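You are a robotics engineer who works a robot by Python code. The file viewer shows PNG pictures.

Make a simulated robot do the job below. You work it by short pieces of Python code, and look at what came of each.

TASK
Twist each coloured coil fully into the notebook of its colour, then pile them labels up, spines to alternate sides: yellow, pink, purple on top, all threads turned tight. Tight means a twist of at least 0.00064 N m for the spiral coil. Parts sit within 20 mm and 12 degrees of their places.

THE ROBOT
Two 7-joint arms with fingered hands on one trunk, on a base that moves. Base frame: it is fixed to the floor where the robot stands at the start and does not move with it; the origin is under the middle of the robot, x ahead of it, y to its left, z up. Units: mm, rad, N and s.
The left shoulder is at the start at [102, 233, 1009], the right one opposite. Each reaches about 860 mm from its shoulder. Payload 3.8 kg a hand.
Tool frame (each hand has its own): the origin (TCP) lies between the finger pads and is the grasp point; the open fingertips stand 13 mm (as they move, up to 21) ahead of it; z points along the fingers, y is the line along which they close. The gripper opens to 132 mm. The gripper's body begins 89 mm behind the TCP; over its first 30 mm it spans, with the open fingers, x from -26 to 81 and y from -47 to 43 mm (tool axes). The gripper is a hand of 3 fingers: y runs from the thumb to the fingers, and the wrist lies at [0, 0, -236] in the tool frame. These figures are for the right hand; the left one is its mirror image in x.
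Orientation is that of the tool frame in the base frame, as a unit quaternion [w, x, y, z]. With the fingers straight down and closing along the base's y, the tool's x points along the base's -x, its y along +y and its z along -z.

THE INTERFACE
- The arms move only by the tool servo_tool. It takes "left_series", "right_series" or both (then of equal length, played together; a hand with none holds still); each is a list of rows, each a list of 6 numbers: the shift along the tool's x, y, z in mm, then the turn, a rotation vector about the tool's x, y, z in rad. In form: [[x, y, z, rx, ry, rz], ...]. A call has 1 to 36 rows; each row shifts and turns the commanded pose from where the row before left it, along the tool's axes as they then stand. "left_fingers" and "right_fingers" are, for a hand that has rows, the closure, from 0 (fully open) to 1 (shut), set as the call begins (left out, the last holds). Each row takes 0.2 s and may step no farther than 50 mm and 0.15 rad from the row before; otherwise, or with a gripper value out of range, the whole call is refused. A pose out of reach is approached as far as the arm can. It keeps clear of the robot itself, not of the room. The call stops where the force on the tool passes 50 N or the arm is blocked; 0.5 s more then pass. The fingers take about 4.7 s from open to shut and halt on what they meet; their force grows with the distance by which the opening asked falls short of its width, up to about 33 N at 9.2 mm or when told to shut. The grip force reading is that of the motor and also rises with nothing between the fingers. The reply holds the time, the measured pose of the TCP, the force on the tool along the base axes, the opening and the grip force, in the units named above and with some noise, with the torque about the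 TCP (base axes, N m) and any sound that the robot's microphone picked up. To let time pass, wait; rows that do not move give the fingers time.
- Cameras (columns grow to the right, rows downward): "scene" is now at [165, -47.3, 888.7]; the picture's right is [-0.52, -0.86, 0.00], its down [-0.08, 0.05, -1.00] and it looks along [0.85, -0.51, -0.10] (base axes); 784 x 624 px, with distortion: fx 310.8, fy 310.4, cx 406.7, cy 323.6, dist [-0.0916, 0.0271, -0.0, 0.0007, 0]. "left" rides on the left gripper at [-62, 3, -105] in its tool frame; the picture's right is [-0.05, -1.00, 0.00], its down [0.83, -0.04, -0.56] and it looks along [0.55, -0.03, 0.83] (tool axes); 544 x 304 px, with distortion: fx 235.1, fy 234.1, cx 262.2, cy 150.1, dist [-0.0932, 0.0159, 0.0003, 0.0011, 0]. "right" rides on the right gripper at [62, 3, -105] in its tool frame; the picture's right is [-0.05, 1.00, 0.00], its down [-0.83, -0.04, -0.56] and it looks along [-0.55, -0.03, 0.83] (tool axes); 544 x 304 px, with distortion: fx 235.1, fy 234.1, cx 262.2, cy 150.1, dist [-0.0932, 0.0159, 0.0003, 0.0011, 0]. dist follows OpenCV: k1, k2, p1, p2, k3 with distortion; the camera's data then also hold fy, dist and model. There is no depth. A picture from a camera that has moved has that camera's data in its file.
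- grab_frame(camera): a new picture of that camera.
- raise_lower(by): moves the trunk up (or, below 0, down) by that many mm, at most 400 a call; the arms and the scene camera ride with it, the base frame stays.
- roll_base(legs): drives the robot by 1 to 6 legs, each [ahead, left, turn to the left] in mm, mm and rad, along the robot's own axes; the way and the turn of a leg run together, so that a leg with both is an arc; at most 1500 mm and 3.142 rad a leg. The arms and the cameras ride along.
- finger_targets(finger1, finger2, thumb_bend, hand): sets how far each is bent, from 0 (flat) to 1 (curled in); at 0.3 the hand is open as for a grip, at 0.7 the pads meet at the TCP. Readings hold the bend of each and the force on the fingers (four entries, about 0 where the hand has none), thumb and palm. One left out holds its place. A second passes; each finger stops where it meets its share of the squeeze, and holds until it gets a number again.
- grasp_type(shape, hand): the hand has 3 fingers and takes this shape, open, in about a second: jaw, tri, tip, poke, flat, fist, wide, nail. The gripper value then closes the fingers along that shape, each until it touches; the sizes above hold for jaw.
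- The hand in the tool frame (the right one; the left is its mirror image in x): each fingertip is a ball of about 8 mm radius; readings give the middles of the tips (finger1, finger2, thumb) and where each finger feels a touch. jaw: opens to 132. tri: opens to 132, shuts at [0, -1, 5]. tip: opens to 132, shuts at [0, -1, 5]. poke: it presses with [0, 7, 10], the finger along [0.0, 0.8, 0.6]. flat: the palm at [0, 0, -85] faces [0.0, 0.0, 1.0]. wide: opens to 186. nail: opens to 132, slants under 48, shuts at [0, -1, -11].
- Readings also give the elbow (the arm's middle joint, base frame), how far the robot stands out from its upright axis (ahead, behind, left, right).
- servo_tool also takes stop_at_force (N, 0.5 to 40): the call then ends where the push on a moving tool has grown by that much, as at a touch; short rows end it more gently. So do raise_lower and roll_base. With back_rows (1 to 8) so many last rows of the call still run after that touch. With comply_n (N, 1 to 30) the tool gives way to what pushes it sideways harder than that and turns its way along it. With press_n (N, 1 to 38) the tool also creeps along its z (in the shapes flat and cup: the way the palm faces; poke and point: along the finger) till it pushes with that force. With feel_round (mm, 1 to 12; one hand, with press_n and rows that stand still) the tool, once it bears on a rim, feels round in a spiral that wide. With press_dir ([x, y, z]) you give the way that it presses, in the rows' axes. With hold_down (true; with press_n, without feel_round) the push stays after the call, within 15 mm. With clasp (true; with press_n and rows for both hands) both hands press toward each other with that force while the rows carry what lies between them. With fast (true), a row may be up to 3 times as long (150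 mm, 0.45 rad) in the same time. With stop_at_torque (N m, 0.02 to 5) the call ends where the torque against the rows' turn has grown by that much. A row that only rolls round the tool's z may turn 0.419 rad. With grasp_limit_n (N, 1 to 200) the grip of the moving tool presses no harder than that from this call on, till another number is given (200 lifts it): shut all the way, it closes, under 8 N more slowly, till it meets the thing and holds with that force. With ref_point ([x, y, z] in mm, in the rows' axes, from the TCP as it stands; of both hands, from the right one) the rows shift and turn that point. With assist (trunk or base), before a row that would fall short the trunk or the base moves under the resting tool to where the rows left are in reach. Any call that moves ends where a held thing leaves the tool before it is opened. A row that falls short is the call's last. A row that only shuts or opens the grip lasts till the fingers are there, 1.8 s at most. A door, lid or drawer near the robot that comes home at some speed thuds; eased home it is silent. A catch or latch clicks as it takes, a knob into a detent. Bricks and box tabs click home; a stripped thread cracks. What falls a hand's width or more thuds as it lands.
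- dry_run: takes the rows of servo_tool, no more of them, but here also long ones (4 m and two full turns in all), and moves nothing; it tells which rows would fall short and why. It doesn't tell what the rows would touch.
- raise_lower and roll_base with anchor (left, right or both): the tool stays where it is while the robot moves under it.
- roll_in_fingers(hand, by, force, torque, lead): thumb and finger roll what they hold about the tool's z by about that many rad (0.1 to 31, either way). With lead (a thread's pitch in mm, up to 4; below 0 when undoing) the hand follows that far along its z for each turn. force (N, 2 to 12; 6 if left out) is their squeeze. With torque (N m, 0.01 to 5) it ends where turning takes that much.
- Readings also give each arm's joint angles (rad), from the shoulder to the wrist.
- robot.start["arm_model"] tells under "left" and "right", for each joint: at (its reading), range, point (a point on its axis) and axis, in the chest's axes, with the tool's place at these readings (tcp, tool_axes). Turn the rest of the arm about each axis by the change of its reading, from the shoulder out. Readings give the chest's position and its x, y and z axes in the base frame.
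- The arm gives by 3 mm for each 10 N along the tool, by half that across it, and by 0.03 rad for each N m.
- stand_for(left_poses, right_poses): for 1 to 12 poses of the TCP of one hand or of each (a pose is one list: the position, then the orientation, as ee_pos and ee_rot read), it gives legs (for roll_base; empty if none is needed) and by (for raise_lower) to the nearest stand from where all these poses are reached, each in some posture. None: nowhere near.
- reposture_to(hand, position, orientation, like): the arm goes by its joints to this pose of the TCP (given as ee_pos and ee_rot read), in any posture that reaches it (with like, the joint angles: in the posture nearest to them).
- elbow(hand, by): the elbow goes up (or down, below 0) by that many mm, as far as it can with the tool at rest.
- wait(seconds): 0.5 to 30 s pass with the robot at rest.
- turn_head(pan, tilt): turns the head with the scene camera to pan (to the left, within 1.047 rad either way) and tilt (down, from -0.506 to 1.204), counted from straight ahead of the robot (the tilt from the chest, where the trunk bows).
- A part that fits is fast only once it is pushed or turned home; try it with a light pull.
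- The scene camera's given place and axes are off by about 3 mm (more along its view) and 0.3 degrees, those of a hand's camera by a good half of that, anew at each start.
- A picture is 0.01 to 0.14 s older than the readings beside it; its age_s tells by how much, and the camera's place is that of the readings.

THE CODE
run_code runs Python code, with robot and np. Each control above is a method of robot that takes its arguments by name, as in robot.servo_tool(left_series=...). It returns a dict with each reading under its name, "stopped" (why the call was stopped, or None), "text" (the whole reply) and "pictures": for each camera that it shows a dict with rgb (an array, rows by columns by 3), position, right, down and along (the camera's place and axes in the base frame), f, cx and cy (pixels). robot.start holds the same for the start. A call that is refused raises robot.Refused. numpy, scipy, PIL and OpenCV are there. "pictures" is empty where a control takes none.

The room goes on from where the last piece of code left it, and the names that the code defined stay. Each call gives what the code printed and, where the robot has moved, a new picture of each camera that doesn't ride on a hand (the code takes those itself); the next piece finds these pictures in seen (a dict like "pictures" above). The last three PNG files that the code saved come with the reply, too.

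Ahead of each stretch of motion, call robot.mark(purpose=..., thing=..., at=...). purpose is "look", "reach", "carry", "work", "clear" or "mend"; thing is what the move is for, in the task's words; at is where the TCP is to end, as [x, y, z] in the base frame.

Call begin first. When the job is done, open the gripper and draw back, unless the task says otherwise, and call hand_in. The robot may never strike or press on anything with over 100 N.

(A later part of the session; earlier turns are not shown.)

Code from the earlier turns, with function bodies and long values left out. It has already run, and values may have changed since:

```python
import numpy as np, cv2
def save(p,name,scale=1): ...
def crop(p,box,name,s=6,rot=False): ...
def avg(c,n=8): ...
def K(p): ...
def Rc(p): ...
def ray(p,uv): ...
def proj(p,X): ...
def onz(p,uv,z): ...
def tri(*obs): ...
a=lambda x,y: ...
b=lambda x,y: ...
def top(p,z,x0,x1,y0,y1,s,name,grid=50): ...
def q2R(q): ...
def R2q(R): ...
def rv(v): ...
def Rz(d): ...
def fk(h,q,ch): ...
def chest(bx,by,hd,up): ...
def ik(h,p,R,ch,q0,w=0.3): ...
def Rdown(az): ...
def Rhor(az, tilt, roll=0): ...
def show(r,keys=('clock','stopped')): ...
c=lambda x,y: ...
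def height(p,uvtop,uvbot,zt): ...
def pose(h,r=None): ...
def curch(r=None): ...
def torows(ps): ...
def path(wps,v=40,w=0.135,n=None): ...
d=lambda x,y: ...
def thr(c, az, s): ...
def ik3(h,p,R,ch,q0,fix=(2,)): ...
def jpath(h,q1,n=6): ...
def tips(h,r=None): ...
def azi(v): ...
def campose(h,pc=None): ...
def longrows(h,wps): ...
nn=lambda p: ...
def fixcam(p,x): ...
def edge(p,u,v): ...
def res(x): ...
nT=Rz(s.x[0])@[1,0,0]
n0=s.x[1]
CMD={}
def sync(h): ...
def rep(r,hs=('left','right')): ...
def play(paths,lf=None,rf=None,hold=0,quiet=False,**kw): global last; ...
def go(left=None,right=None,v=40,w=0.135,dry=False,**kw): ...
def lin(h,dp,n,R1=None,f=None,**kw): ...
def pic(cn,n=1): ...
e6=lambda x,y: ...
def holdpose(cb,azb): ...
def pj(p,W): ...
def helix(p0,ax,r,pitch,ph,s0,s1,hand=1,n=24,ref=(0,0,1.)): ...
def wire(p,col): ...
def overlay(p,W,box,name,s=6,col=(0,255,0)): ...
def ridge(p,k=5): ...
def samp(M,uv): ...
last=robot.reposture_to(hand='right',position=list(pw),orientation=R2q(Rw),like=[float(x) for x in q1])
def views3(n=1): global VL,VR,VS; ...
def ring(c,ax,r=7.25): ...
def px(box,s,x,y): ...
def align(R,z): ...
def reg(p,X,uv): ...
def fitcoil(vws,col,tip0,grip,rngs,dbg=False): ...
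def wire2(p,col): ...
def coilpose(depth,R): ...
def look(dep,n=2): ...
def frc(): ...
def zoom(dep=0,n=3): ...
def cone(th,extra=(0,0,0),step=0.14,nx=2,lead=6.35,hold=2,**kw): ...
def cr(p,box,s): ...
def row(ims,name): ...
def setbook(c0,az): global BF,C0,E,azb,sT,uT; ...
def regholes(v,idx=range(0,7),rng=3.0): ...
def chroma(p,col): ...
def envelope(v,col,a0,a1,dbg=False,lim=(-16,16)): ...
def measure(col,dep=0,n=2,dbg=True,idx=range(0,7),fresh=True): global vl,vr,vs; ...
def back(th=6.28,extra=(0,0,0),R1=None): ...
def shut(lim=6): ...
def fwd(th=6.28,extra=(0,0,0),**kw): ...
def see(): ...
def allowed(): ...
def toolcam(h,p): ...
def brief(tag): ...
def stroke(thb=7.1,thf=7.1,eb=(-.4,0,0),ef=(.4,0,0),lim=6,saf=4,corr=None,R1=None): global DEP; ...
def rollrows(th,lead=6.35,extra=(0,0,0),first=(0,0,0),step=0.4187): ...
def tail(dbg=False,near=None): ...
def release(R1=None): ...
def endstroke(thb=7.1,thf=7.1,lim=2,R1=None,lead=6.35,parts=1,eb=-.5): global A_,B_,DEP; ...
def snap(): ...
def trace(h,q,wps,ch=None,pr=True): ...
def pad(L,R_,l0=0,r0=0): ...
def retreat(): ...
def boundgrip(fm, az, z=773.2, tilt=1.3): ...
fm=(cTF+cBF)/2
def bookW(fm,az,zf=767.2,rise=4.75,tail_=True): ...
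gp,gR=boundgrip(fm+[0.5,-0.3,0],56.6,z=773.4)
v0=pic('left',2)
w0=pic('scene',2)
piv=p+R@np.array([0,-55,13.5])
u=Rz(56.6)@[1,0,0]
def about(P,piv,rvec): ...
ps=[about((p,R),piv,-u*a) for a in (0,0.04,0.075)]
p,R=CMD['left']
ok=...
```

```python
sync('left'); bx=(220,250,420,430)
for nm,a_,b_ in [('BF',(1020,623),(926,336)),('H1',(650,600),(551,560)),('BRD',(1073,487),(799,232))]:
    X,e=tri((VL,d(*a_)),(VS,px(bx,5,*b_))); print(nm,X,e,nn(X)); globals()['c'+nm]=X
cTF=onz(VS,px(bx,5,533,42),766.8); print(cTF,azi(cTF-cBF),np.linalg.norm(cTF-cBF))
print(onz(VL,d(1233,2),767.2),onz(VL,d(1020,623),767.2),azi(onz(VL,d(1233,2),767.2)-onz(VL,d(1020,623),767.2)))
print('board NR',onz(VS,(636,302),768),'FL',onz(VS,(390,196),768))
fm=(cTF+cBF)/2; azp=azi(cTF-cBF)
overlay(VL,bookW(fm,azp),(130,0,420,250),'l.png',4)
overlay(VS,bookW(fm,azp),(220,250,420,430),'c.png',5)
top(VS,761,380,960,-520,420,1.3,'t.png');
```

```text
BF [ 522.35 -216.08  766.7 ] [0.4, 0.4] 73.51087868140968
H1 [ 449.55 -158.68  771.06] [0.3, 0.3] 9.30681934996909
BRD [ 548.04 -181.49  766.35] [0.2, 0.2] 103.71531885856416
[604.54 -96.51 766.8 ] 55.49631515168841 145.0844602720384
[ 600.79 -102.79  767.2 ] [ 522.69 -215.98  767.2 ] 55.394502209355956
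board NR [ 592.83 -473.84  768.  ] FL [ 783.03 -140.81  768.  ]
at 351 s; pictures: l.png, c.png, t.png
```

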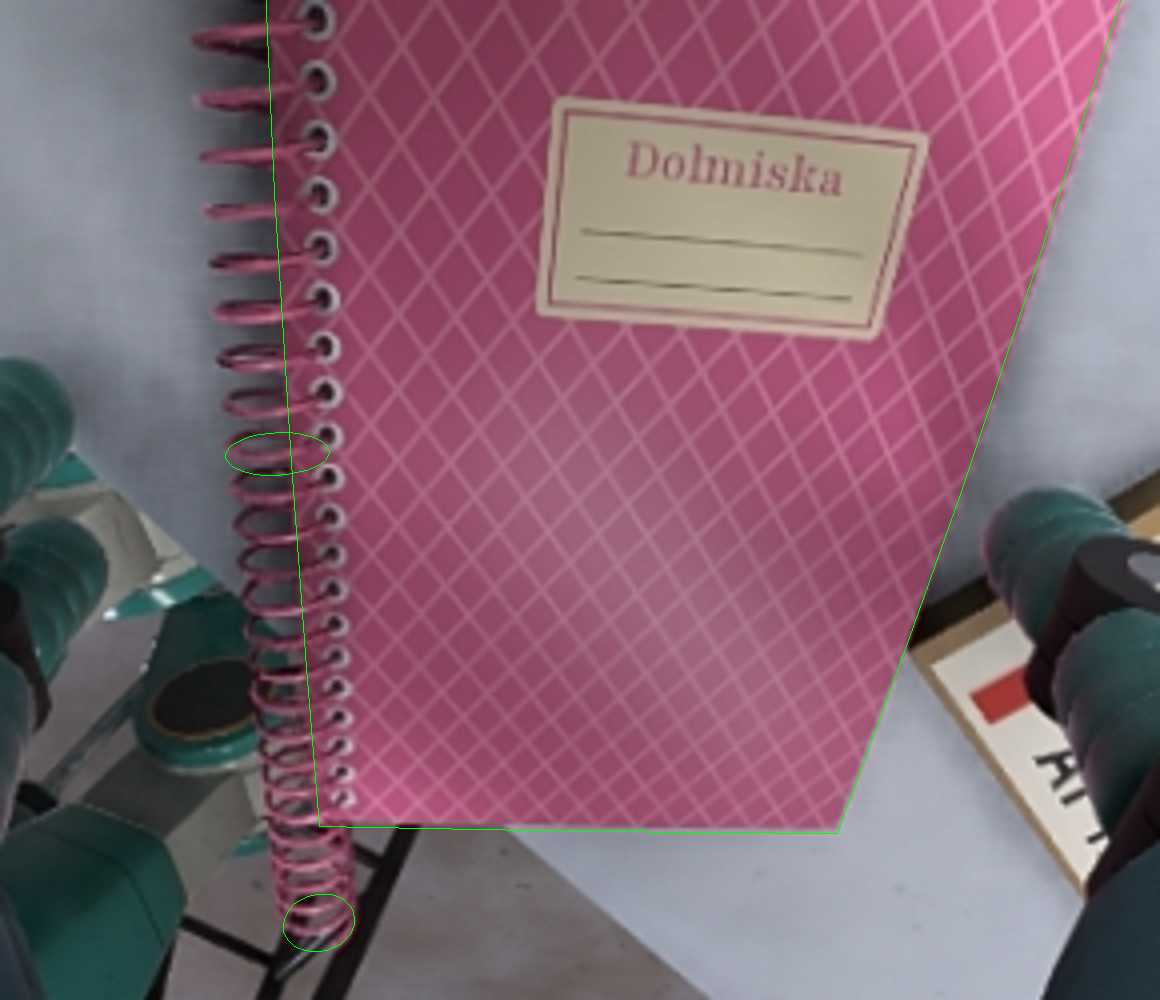

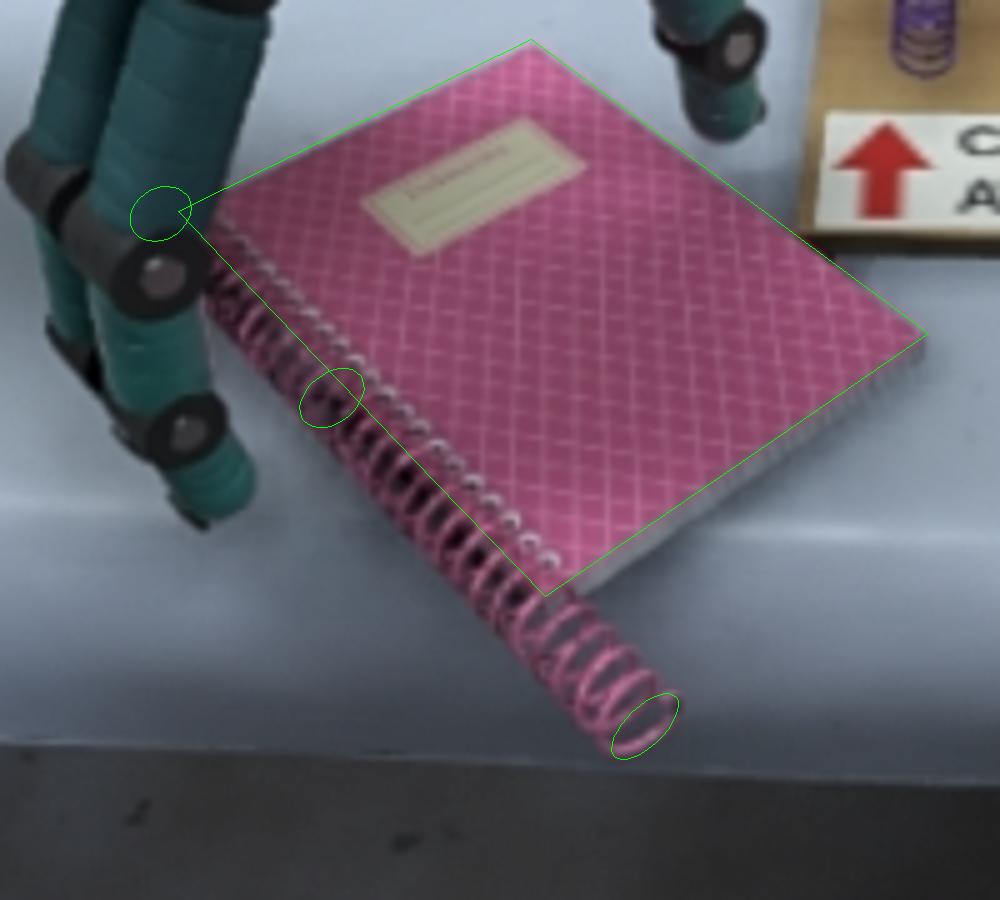

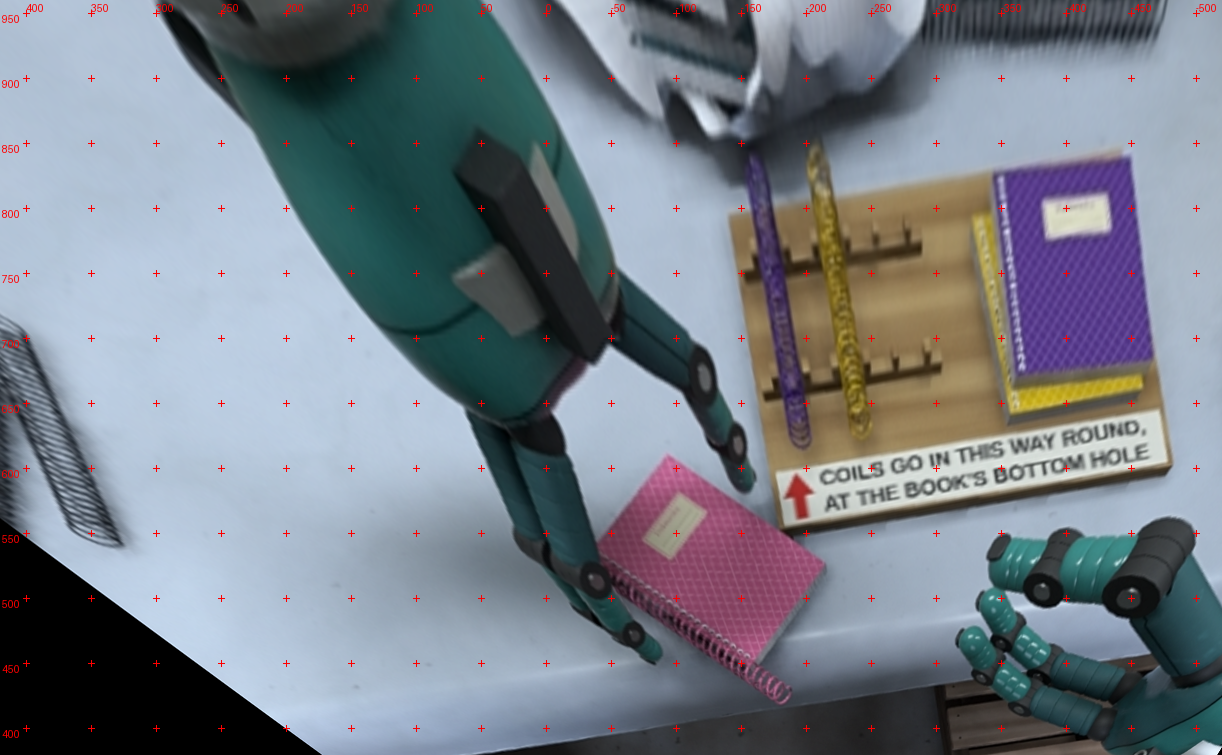

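```python
def edgept(y,n):  # point with this y at distance n from the table's edge
    return np.array([(n+n0-y*nT[1])/nT[0],y,773.4])
def Rb(azy,tilt=1.3): return boundgrip([0,0],azy-90,tilt=tilt)[1]
gp,gR=boundgrip(fm,azp,z=773.4)
for y,a in [(325,8),(325,15),(130,8),(130,15),(110,8)]:
    T=edgept(y,72)
    wp=[(gp,gR),(np.array([540,-60,773.4]),Rb(140)),(edgept((y-60)/2,135),Rb(75)),(edgept(y-20,95),Rb(a+8)),(T,Rb(a))]
    print(y,a,T); go(left=wp,dry=True)
    q=trace('left',last['left_joint angles'],[CMD['left']]+wp,pr=False); print(q)
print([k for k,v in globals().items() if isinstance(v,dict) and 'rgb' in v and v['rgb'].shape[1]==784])
```

```text
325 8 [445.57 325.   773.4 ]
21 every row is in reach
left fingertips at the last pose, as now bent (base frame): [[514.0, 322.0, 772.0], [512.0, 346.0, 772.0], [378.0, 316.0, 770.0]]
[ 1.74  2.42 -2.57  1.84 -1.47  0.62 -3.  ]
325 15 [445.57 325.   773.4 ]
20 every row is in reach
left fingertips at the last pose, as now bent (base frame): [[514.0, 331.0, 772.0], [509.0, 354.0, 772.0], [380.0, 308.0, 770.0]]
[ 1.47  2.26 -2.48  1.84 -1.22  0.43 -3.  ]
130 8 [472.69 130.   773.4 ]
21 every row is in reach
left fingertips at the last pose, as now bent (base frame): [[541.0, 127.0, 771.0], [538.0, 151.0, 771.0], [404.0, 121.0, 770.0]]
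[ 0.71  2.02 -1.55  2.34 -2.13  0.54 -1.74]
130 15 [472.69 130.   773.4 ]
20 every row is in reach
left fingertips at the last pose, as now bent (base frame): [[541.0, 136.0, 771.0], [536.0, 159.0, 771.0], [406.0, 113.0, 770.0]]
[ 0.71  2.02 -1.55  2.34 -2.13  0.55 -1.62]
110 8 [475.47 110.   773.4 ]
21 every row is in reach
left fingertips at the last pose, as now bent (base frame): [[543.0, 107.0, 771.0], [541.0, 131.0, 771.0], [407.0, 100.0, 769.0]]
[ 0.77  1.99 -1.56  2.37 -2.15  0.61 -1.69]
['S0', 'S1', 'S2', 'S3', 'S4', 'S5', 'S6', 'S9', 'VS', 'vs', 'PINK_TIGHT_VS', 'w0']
at 351 s; pictures: scene
```

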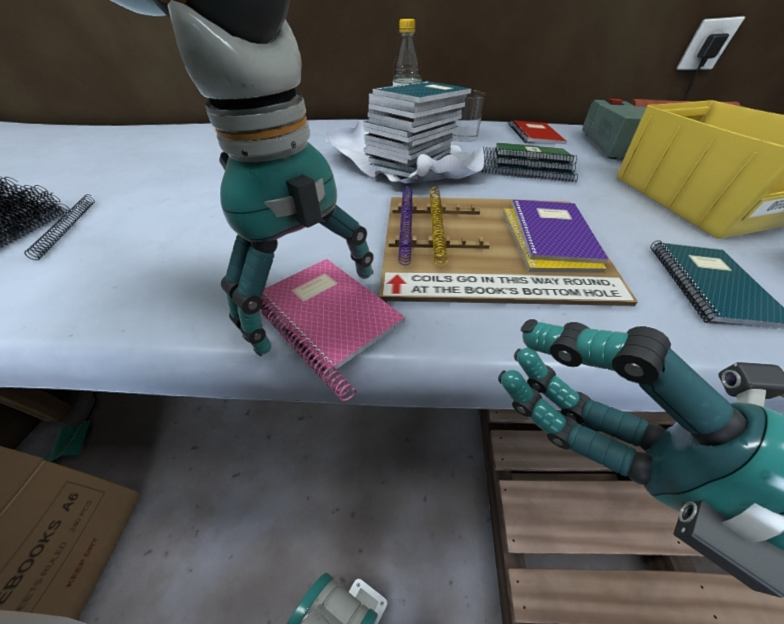

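```python
for k in ['S0','S1','S2','S3','S4','S5','S6','S9']:
    v=globals()[k]; print(k,v['position'],v['along'],pj(v,np.array([[450,400,761.]])))
best=[k for k in ['S0','S1','S2','S3','S4','S5','S6','S9'] if 20<pj(globals()[k],np.array([[450,400,761.]]))[0,0]<760]
print(best)
for i,k in enumerate(best[-2:]):
    v=globals()[k]; T=edgept(290,72); overlay(v,bookW(T-52.7*nT,-82)+bookW(edgept(95,72)-52.7*nT,-82),(0,0,784,624),'s%d.png'%i,1)
for y,a in [(290,8),(95,8)]:
    T=edgept(y,72)
    wp=[(gp,gR),(np.array([540,-60,773.4]),Rb(140)),(edgept((y-60)/2,135),Rb(75)),(edgept(y-20,95),Rb(a+8)),(T,Rb(a))]
    print(y,a,T); go(left=wp,dry=True)
    q=trace('left',last['left_joint angles'],[CMD['left']]+wp+[(T+[0,0,35],Rb(a))],pr=False); print(q)
```

```text
S0 [165.  -47.3 888.7] [ 0.85 -0.51 -0.1 ] [[-30570770.77   7239955.95]]
S1 [165.  -47.3 888.7] [ 0.85 -0.51 -0.1 ] [[-30570770.77   7239955.95]]
S2 [ 324.5 -253.1 1031.9] [ 0.85 -0.05 -0.52] [[-2126.    1029.82]]
S3 [ 324.8 -253.  1033.2] [ 0.85 -0.05 -0.52] [[-2110.2   1029.86]]
S4 [ 316.6 -293.1 1033.9] [ 0.82 -0.22 -0.52] [[-184786.73   68444.3 ]]
S5 [ 303.44 -259.2  1008.61] [ 0.65  0.12 -0.75] [[-106.72  293.63]]
S6 [ 303.44 -259.2  1008.61] [ 0.65  0.12 -0.75] [[-106.79  293.63]]
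S9 [ 303.04 -259.4  1009.  ] [ 0.65  0.12 -0.75] [[-105.66  293.85]]
[]
290 8 [450.44 290.   773.4 ]
21 every row is in reach
left fingertips at the last pose, as now bent (base frame): [[519.0, 287.0, 772.0], [517.0, 311.0, 772.0], [383.0, 281.0, 770.0]]
[ 1.06  2.29 -2.08  2.02 -1.22  0.4  -3.  ]
95 8 [477.56  95.   773.4 ]
21 every row is in reach
left fingertips at the last pose, as now bent (base frame): [[546.0, 92.0, 771.0], [543.0, 116.0, 771.0], [409.0, 86.0, 770.0]]
[ 0.8   2.07 -1.48  2.45 -2.02  0.67 -1.75]
at 351 s; pictures: scene
```

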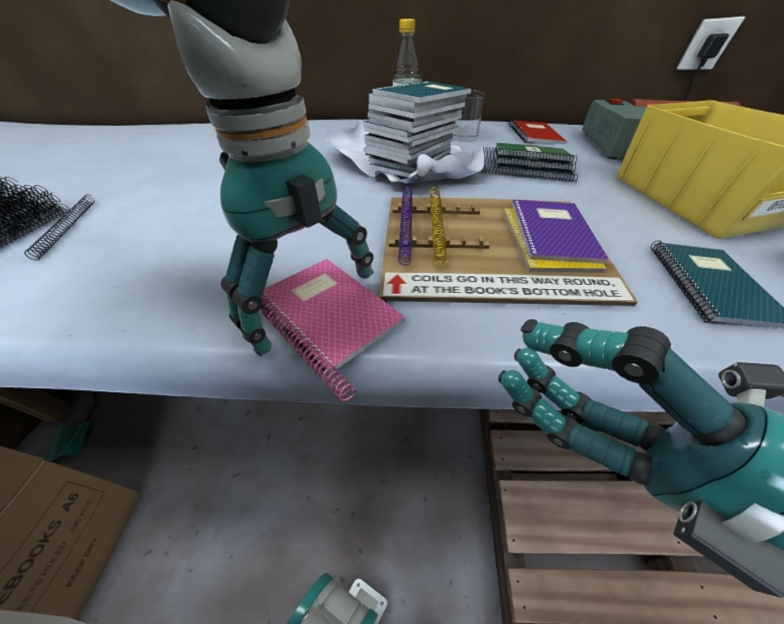

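```python
def boundgrip(fm,az,z=773.4,tilt=1.3):
    R=Rdown(az+90); R1=R@rv([np.radians(tilt),0,0])
    if R1[2,1]*tilt<0: R1=R@rv([-np.radians(tilt),0,0])
    return np.array([fm[0],fm[1],z])+Rz(az)@[-1,54.2,0],R1
gp,gR=boundgrip(fm,azp,z=773.5)
robot.mark(purpose='mend',thing='pink notebook',at=[float(x) for x in gp])
p,R=CMD['left']
ok=play({'left':[(p,R),((p+gp)/2+[0,0,6],gR)]+[(gp+[0,0,dz],gR) for dz in (10,6,2.5,0.7,0)]},lf=0.39,hold=2,stop_at_force=4,grasp_limit_n=8)
print(tips('left'))
if ok: ok=lin('left',[0,0,0],2,f=0.485,grasp_limit_n=4)
views3(2); save(VL,'l.png',2); crop(VS,(200,230,420,430),'c.png',4)
```

```text
t 353.2 ["left joints allow a turn about the tool's z of: [4.189, -2.269]"]
  left ee_pos: [518.3, -126.5, 775.0]; wrist_force: [0.1, -0.1, 0.4]; mean force: [-0.43, 0.07, -0.34]; moment: [-0.02, 0.0, 0.0]; opening: 113.4; grip_force: 0.0; bend: [0.36, 0.36, 0.36]; finger forces: [0.0, 0.0, 0.0, 0.0, 0.1, 0.1]; fingertips: [[-12.5, 64.7, 4.9], [12.3, 65.2, 5.4], [0.3, -66.0, 3.9]]; joint angles: [1.03, 1.272, -1.262, 2.262, -1.991, 1.299, 1.08]; elbow: [530.2, 154.6, 1103.4]
   meas-cmd [ 0.09 -0.08  1.5 ] [-0.1   0.17 -0.06]
[[ 472.02  -79.45  771.63]
 [ 457.53  -99.59  771.22]
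 [ 572.38 -164.14  769.5 ]]
t 358.6 ["left joints allow a turn about the tool's z of: [4.189, -2.269]"]
  left ee_pos: [518.1, -126.2, 775.1]; wrist_force: [-1.8, 0.2, 1.7]; mean force: [-1.04, 0.94, 0.48]; moment: [0.0, -0.05, -0.01]; opening: 104.6; grip_force: 4.0; bend: [0.39, 0.39, 0.38]; finger forces: [1.9, 2.0, 0.1, 0.0, 2.3, 0.1]; fingertips: [[-12.5, 59.8, 5.5], [12.1, 60.2, 5.2], [-0.5, -62.6, 3.9]]; touch: [[-11.3, 53.2, 5.1], [11.3, 52.8, 5.3], [-0.4, -55.0, 7.0]]; joint angles: [1.028, 1.274, -1.262, 2.264, -1.991, 1.299, 1.08]; elbow: [530.2, 154.6, 1103.4]
   meas-cmd [-0.11  0.22  1.6 ] [-0.2   0.12 -0.06]
at 359 s; pictures: scene, l.png, c.png
```

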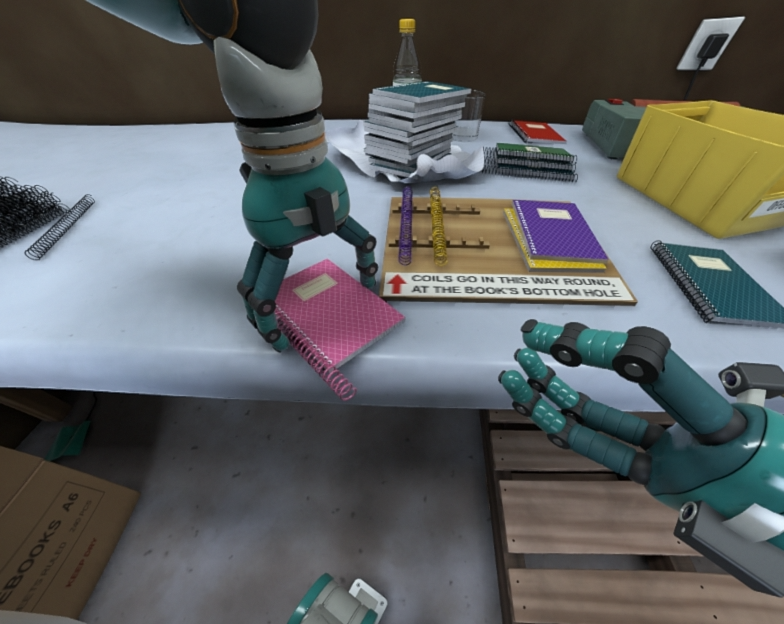

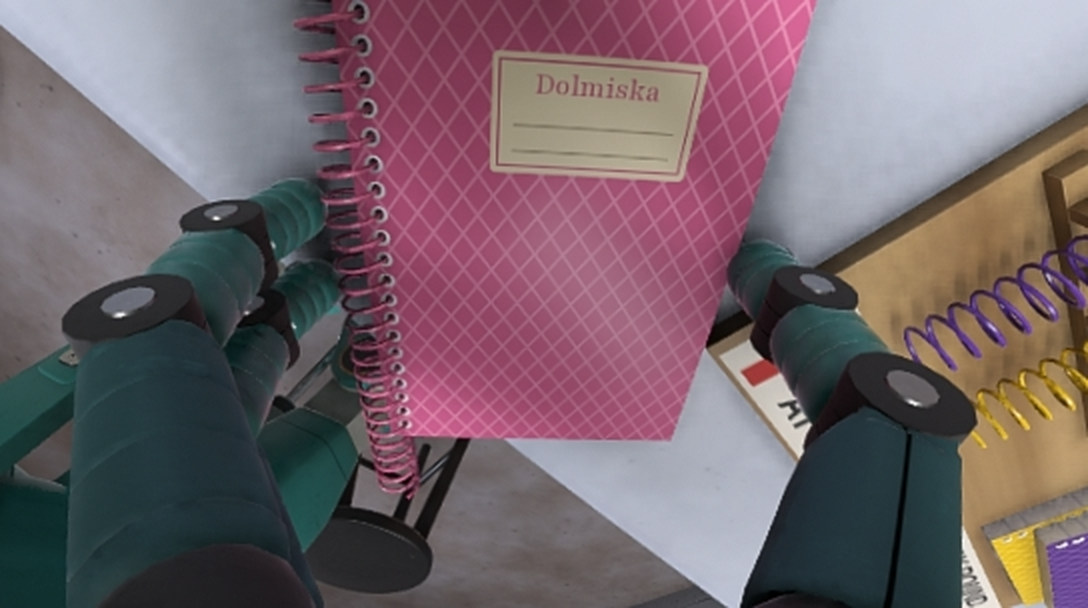

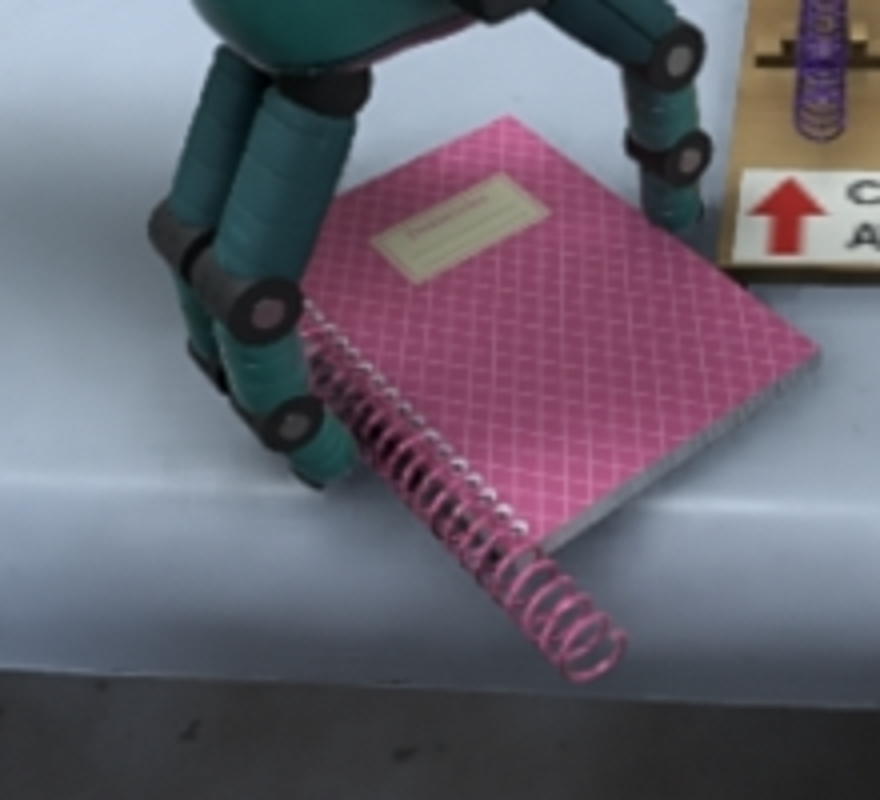

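```python
T2=edgept(292,72); robot.mark(purpose='carry',thing='pink notebook',at=[float(x) for x in T2])
p,R=CMD['left']; z=p[2]+0.3
ok=go(left=[(np.array([p[0]+1,p[1]+9,z]),Rb(azp+90,2.4)),(np.array([528,-70,z]),Rb(141,2.4)),(np.array([535,25,z]),Rb(100,2.4)),(np.array([515,120,z]),Rb(56,2.4))],v=22,press_n=2)
views3(2); save(VL,'l.png',2)
```

```text
t 362.9 ["left joints allow a turn about the tool's z of: [1.92, -4.014]"]
  left ee_pos: [515.5, 119.6, 773.9]; wrist_force: [-1.2, 0.0, 2.9]; moment: [-0.16, 0.13, 0.01]; opening: 102.7; grip_force: 4.4; bend: [0.4, 0.4, 0.38]; finger forces: [2.0, 1.9, 0.1, 0.0, 5.8, 0.0]; fingertips: [[-12.5, 58.3, 4.8], [11.2, 58.2, 5.8], [-0.3, -63.2, 3.8]]; touch: [[-11.9, 52.2, 5.5], [11.9, 52.2, 4.7], [0.5, -59.7, 8.0]]; joint angles: [0.726, 1.955, -1.419, 2.257, -1.946, 0.663, -1.023]; elbow: [409.6, 252.2, 1255.8]
   meas-cmd [ 0.07  0.24 -0.13] [ 0.05 -0.04 -0.03]
at 364 s; pictures: scene, l.png
```

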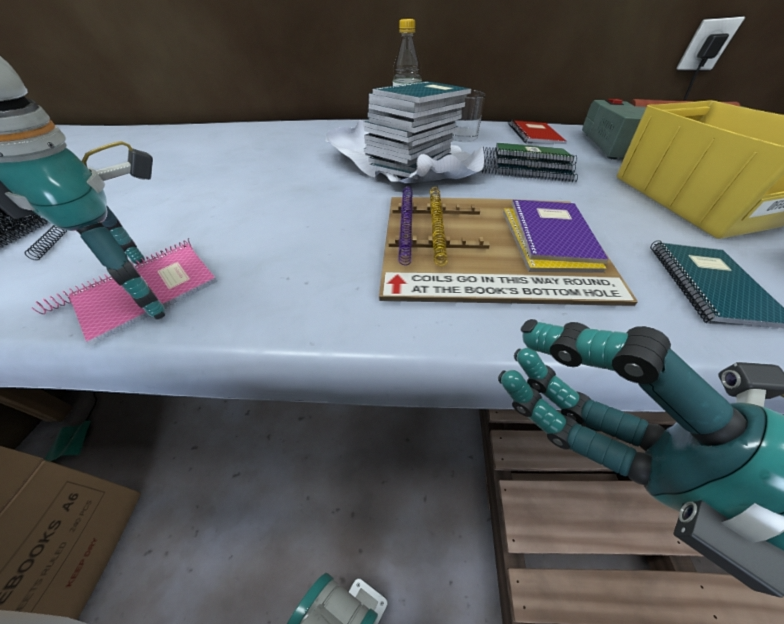

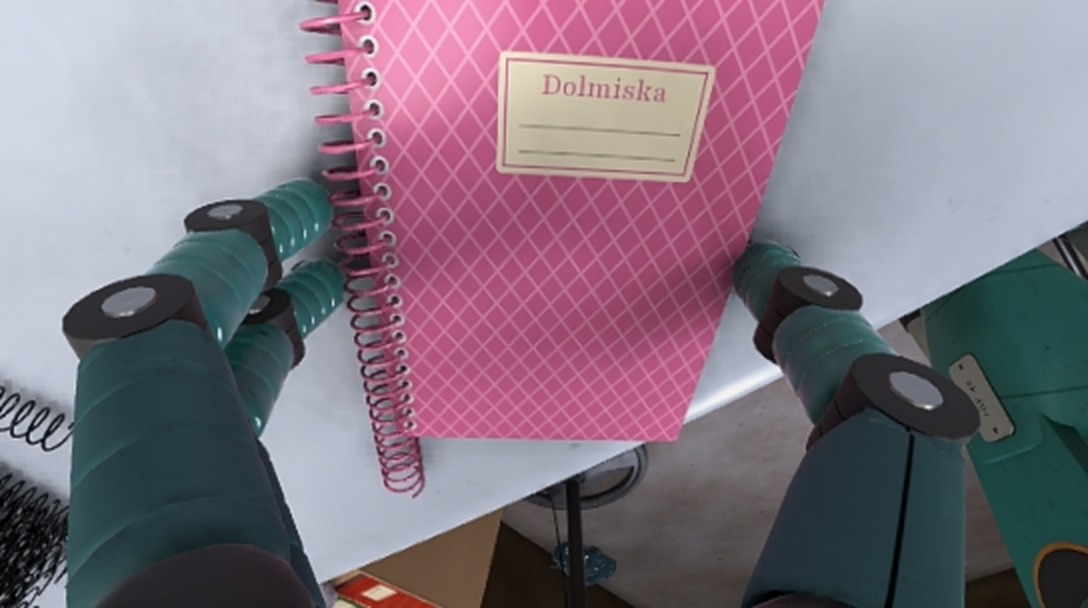

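```python
W=bookW(T2-54*(Rz(10)@[1,0,0]),-80)
edge=[np.array([np.r_[edgept(y,n)[:2],zz] for y in range(-100,600,50)]) for n,zz in ((40,760.7),(20,755.3))]
overlay(VL,W+edge,(0,0,544,304),'l.png',3)
overlay(VS,W+edge,(0,160,300,420),'c.png',4)
print(onz(VL,(36,218),769),onz(VS,(28,256),769),tri((VL,(33,217)),(VS,(30,253))))
```

```text
[541.16 323.22 769.  ] [537.21 329.53 769.  ] (array([542.59, 330.46, 768.49]), [1.9, 1.9])
at 364 s; pictures: l.png, c.png
```

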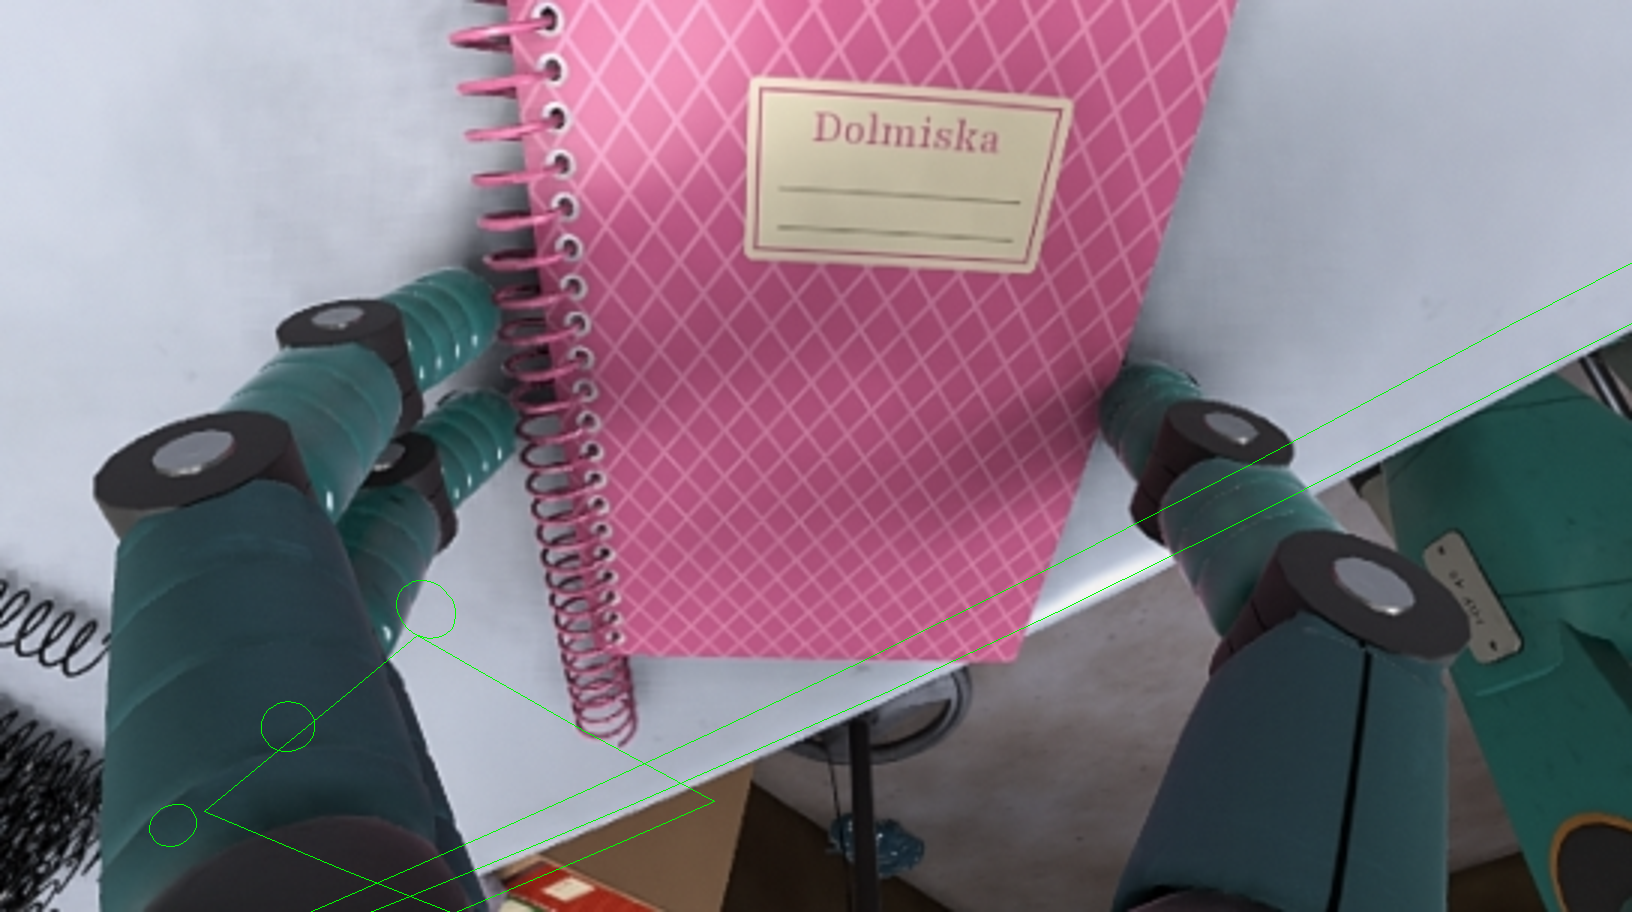

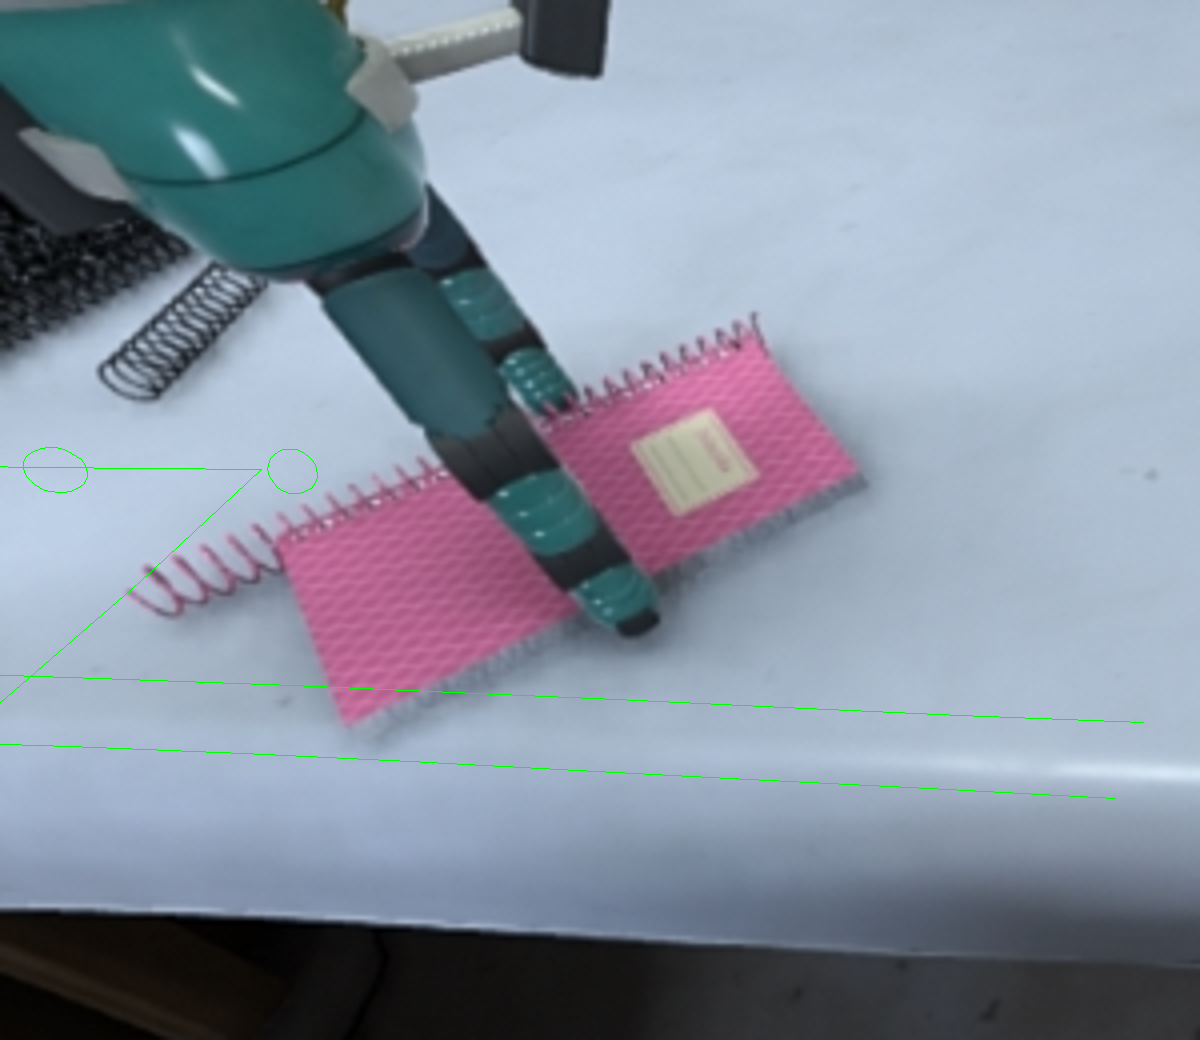

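```python
for uv in [(33,262),(33,290),(10,240)]:
    X=onz(VL,uv,770); print(X,nn(X))
p,R=CMD['left']; z=p[2]; M=edgept(222,103); M[2]=z
ok=go(left=[(M,Rb(19,2.4))],v=22,press_n=2)
views3(2); overlay(VL,W+edge,(0,0,544,304),'l.png',3);
```

```text
[505.61 402.53 770.  ] 142.1465969057009
[470.1  478.79 770.  ] 117.48591226596989
[537.7  384.42 770.  ] 171.43949429161057
t 367.4 ["left joints allow a turn about the tool's z of: [0.873, -5.061]"]
  left ee_pos: [489.4, 222.0, 775.1]; wrist_force: [-1.0, -1.1, 3.0]; moment: [-0.12, 0.27, 0.05]; opening: 102.0; grip_force: 4.1; bend: [0.4, 0.4, 0.39]; finger forces: [1.9, 1.5, 0.1, 0.1, 5.9, 0.0]; fingertips: [[-12.5, 58.3, 4.8], [12.5, 58.0, 5.2], [-0.3, -63.2, 3.8]]; touch: [[-12.2, 52.6, 4.7], [12.1, 51.9, 5.5], [-0.9, -60.9, 7.9]]; joint angles: [0.546, 2.096, -1.529, 2.112, -1.689, 0.312, -2.098]; elbow: [387.1, 247.1, 1292.5]
   meas-cmd [-0.43 -0.28 -0.05] [ 0.04 -0.06  0.1 ]
at 368 s; pictures: scene, l.png
```

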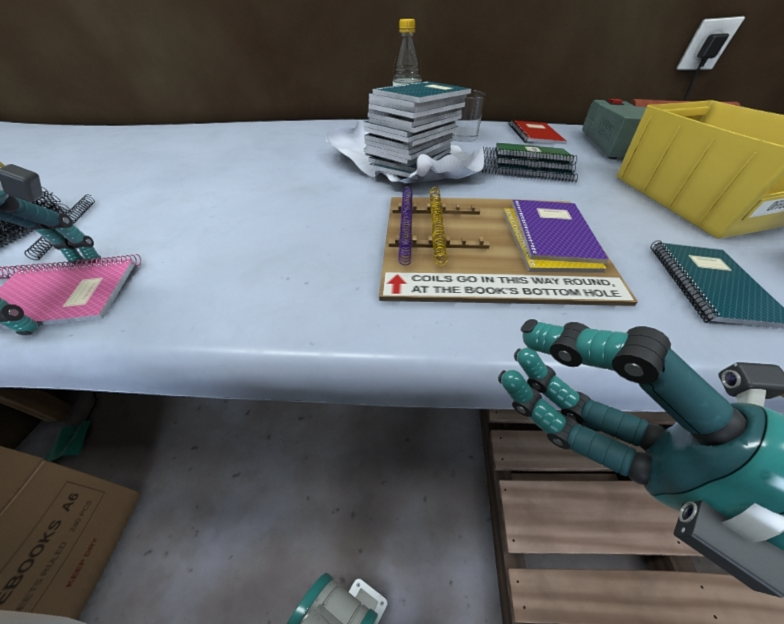

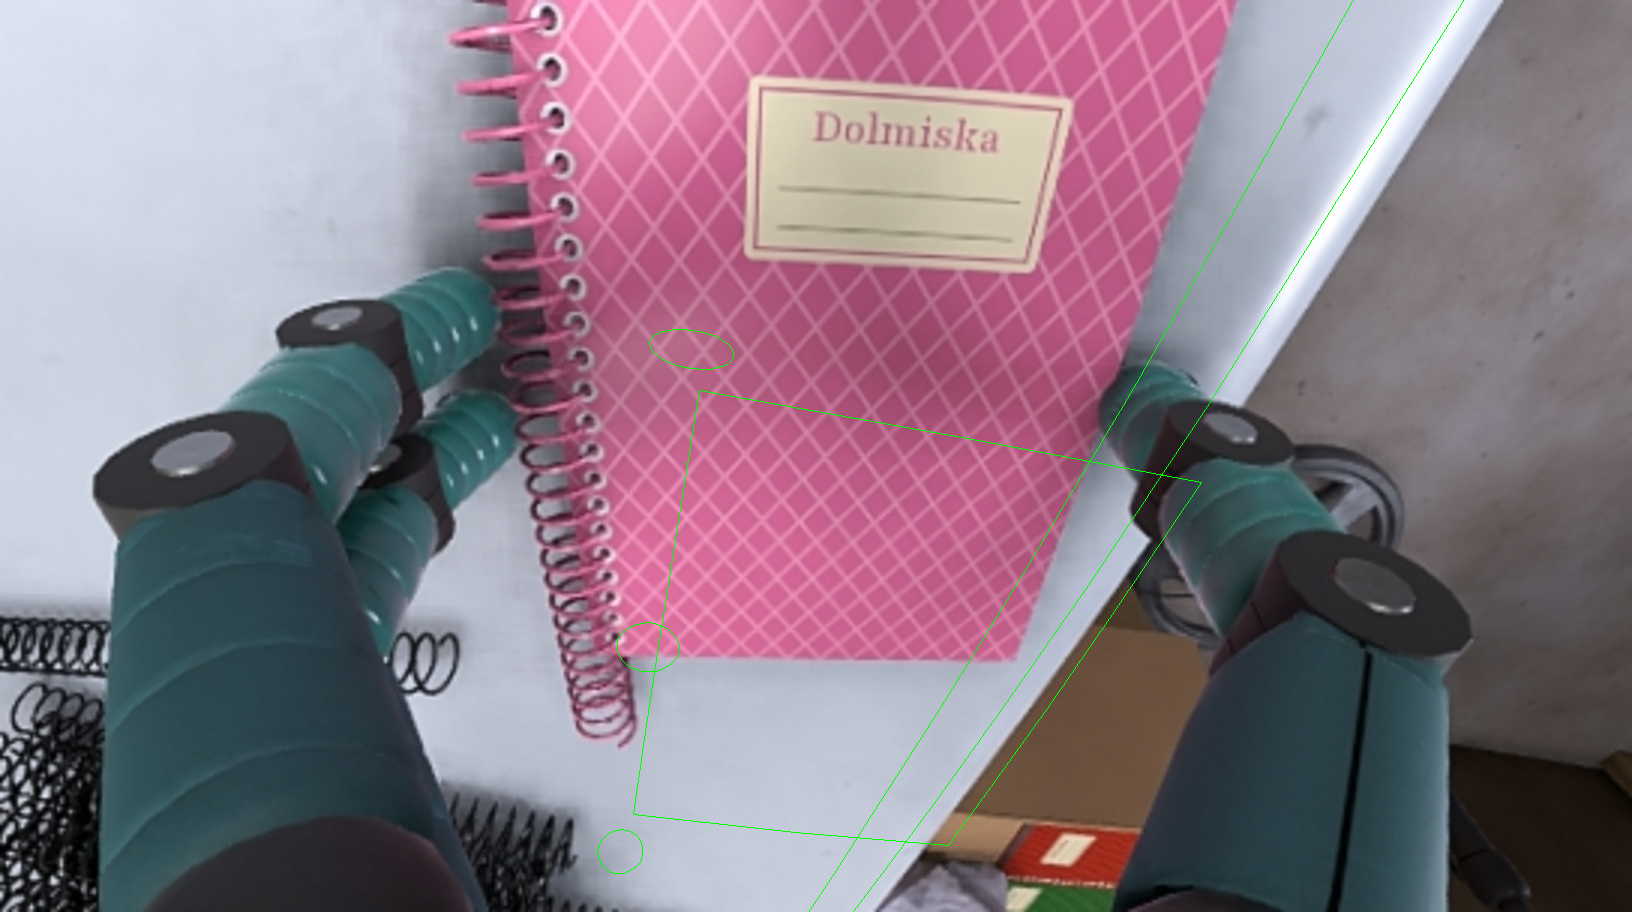

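```python
for uv in [(575,820),(460,660)]:
    X=onz(VL,d(*uv),769); print(X,nn(X))
VS=pic('scene',6); bx=(495,190,620,280); crop(VS,bx,'a.png',8); crop(VS,(385,175,495,275),'b.png',8); save(pic('right',2),'r.png',3)
```

```text
[495.64 389.88 769.  ] 130.5354955902951
[538.1  326.11 769.  ] 163.79755514858664
at 372 s; pictures: a.png, b.png, r.png
```

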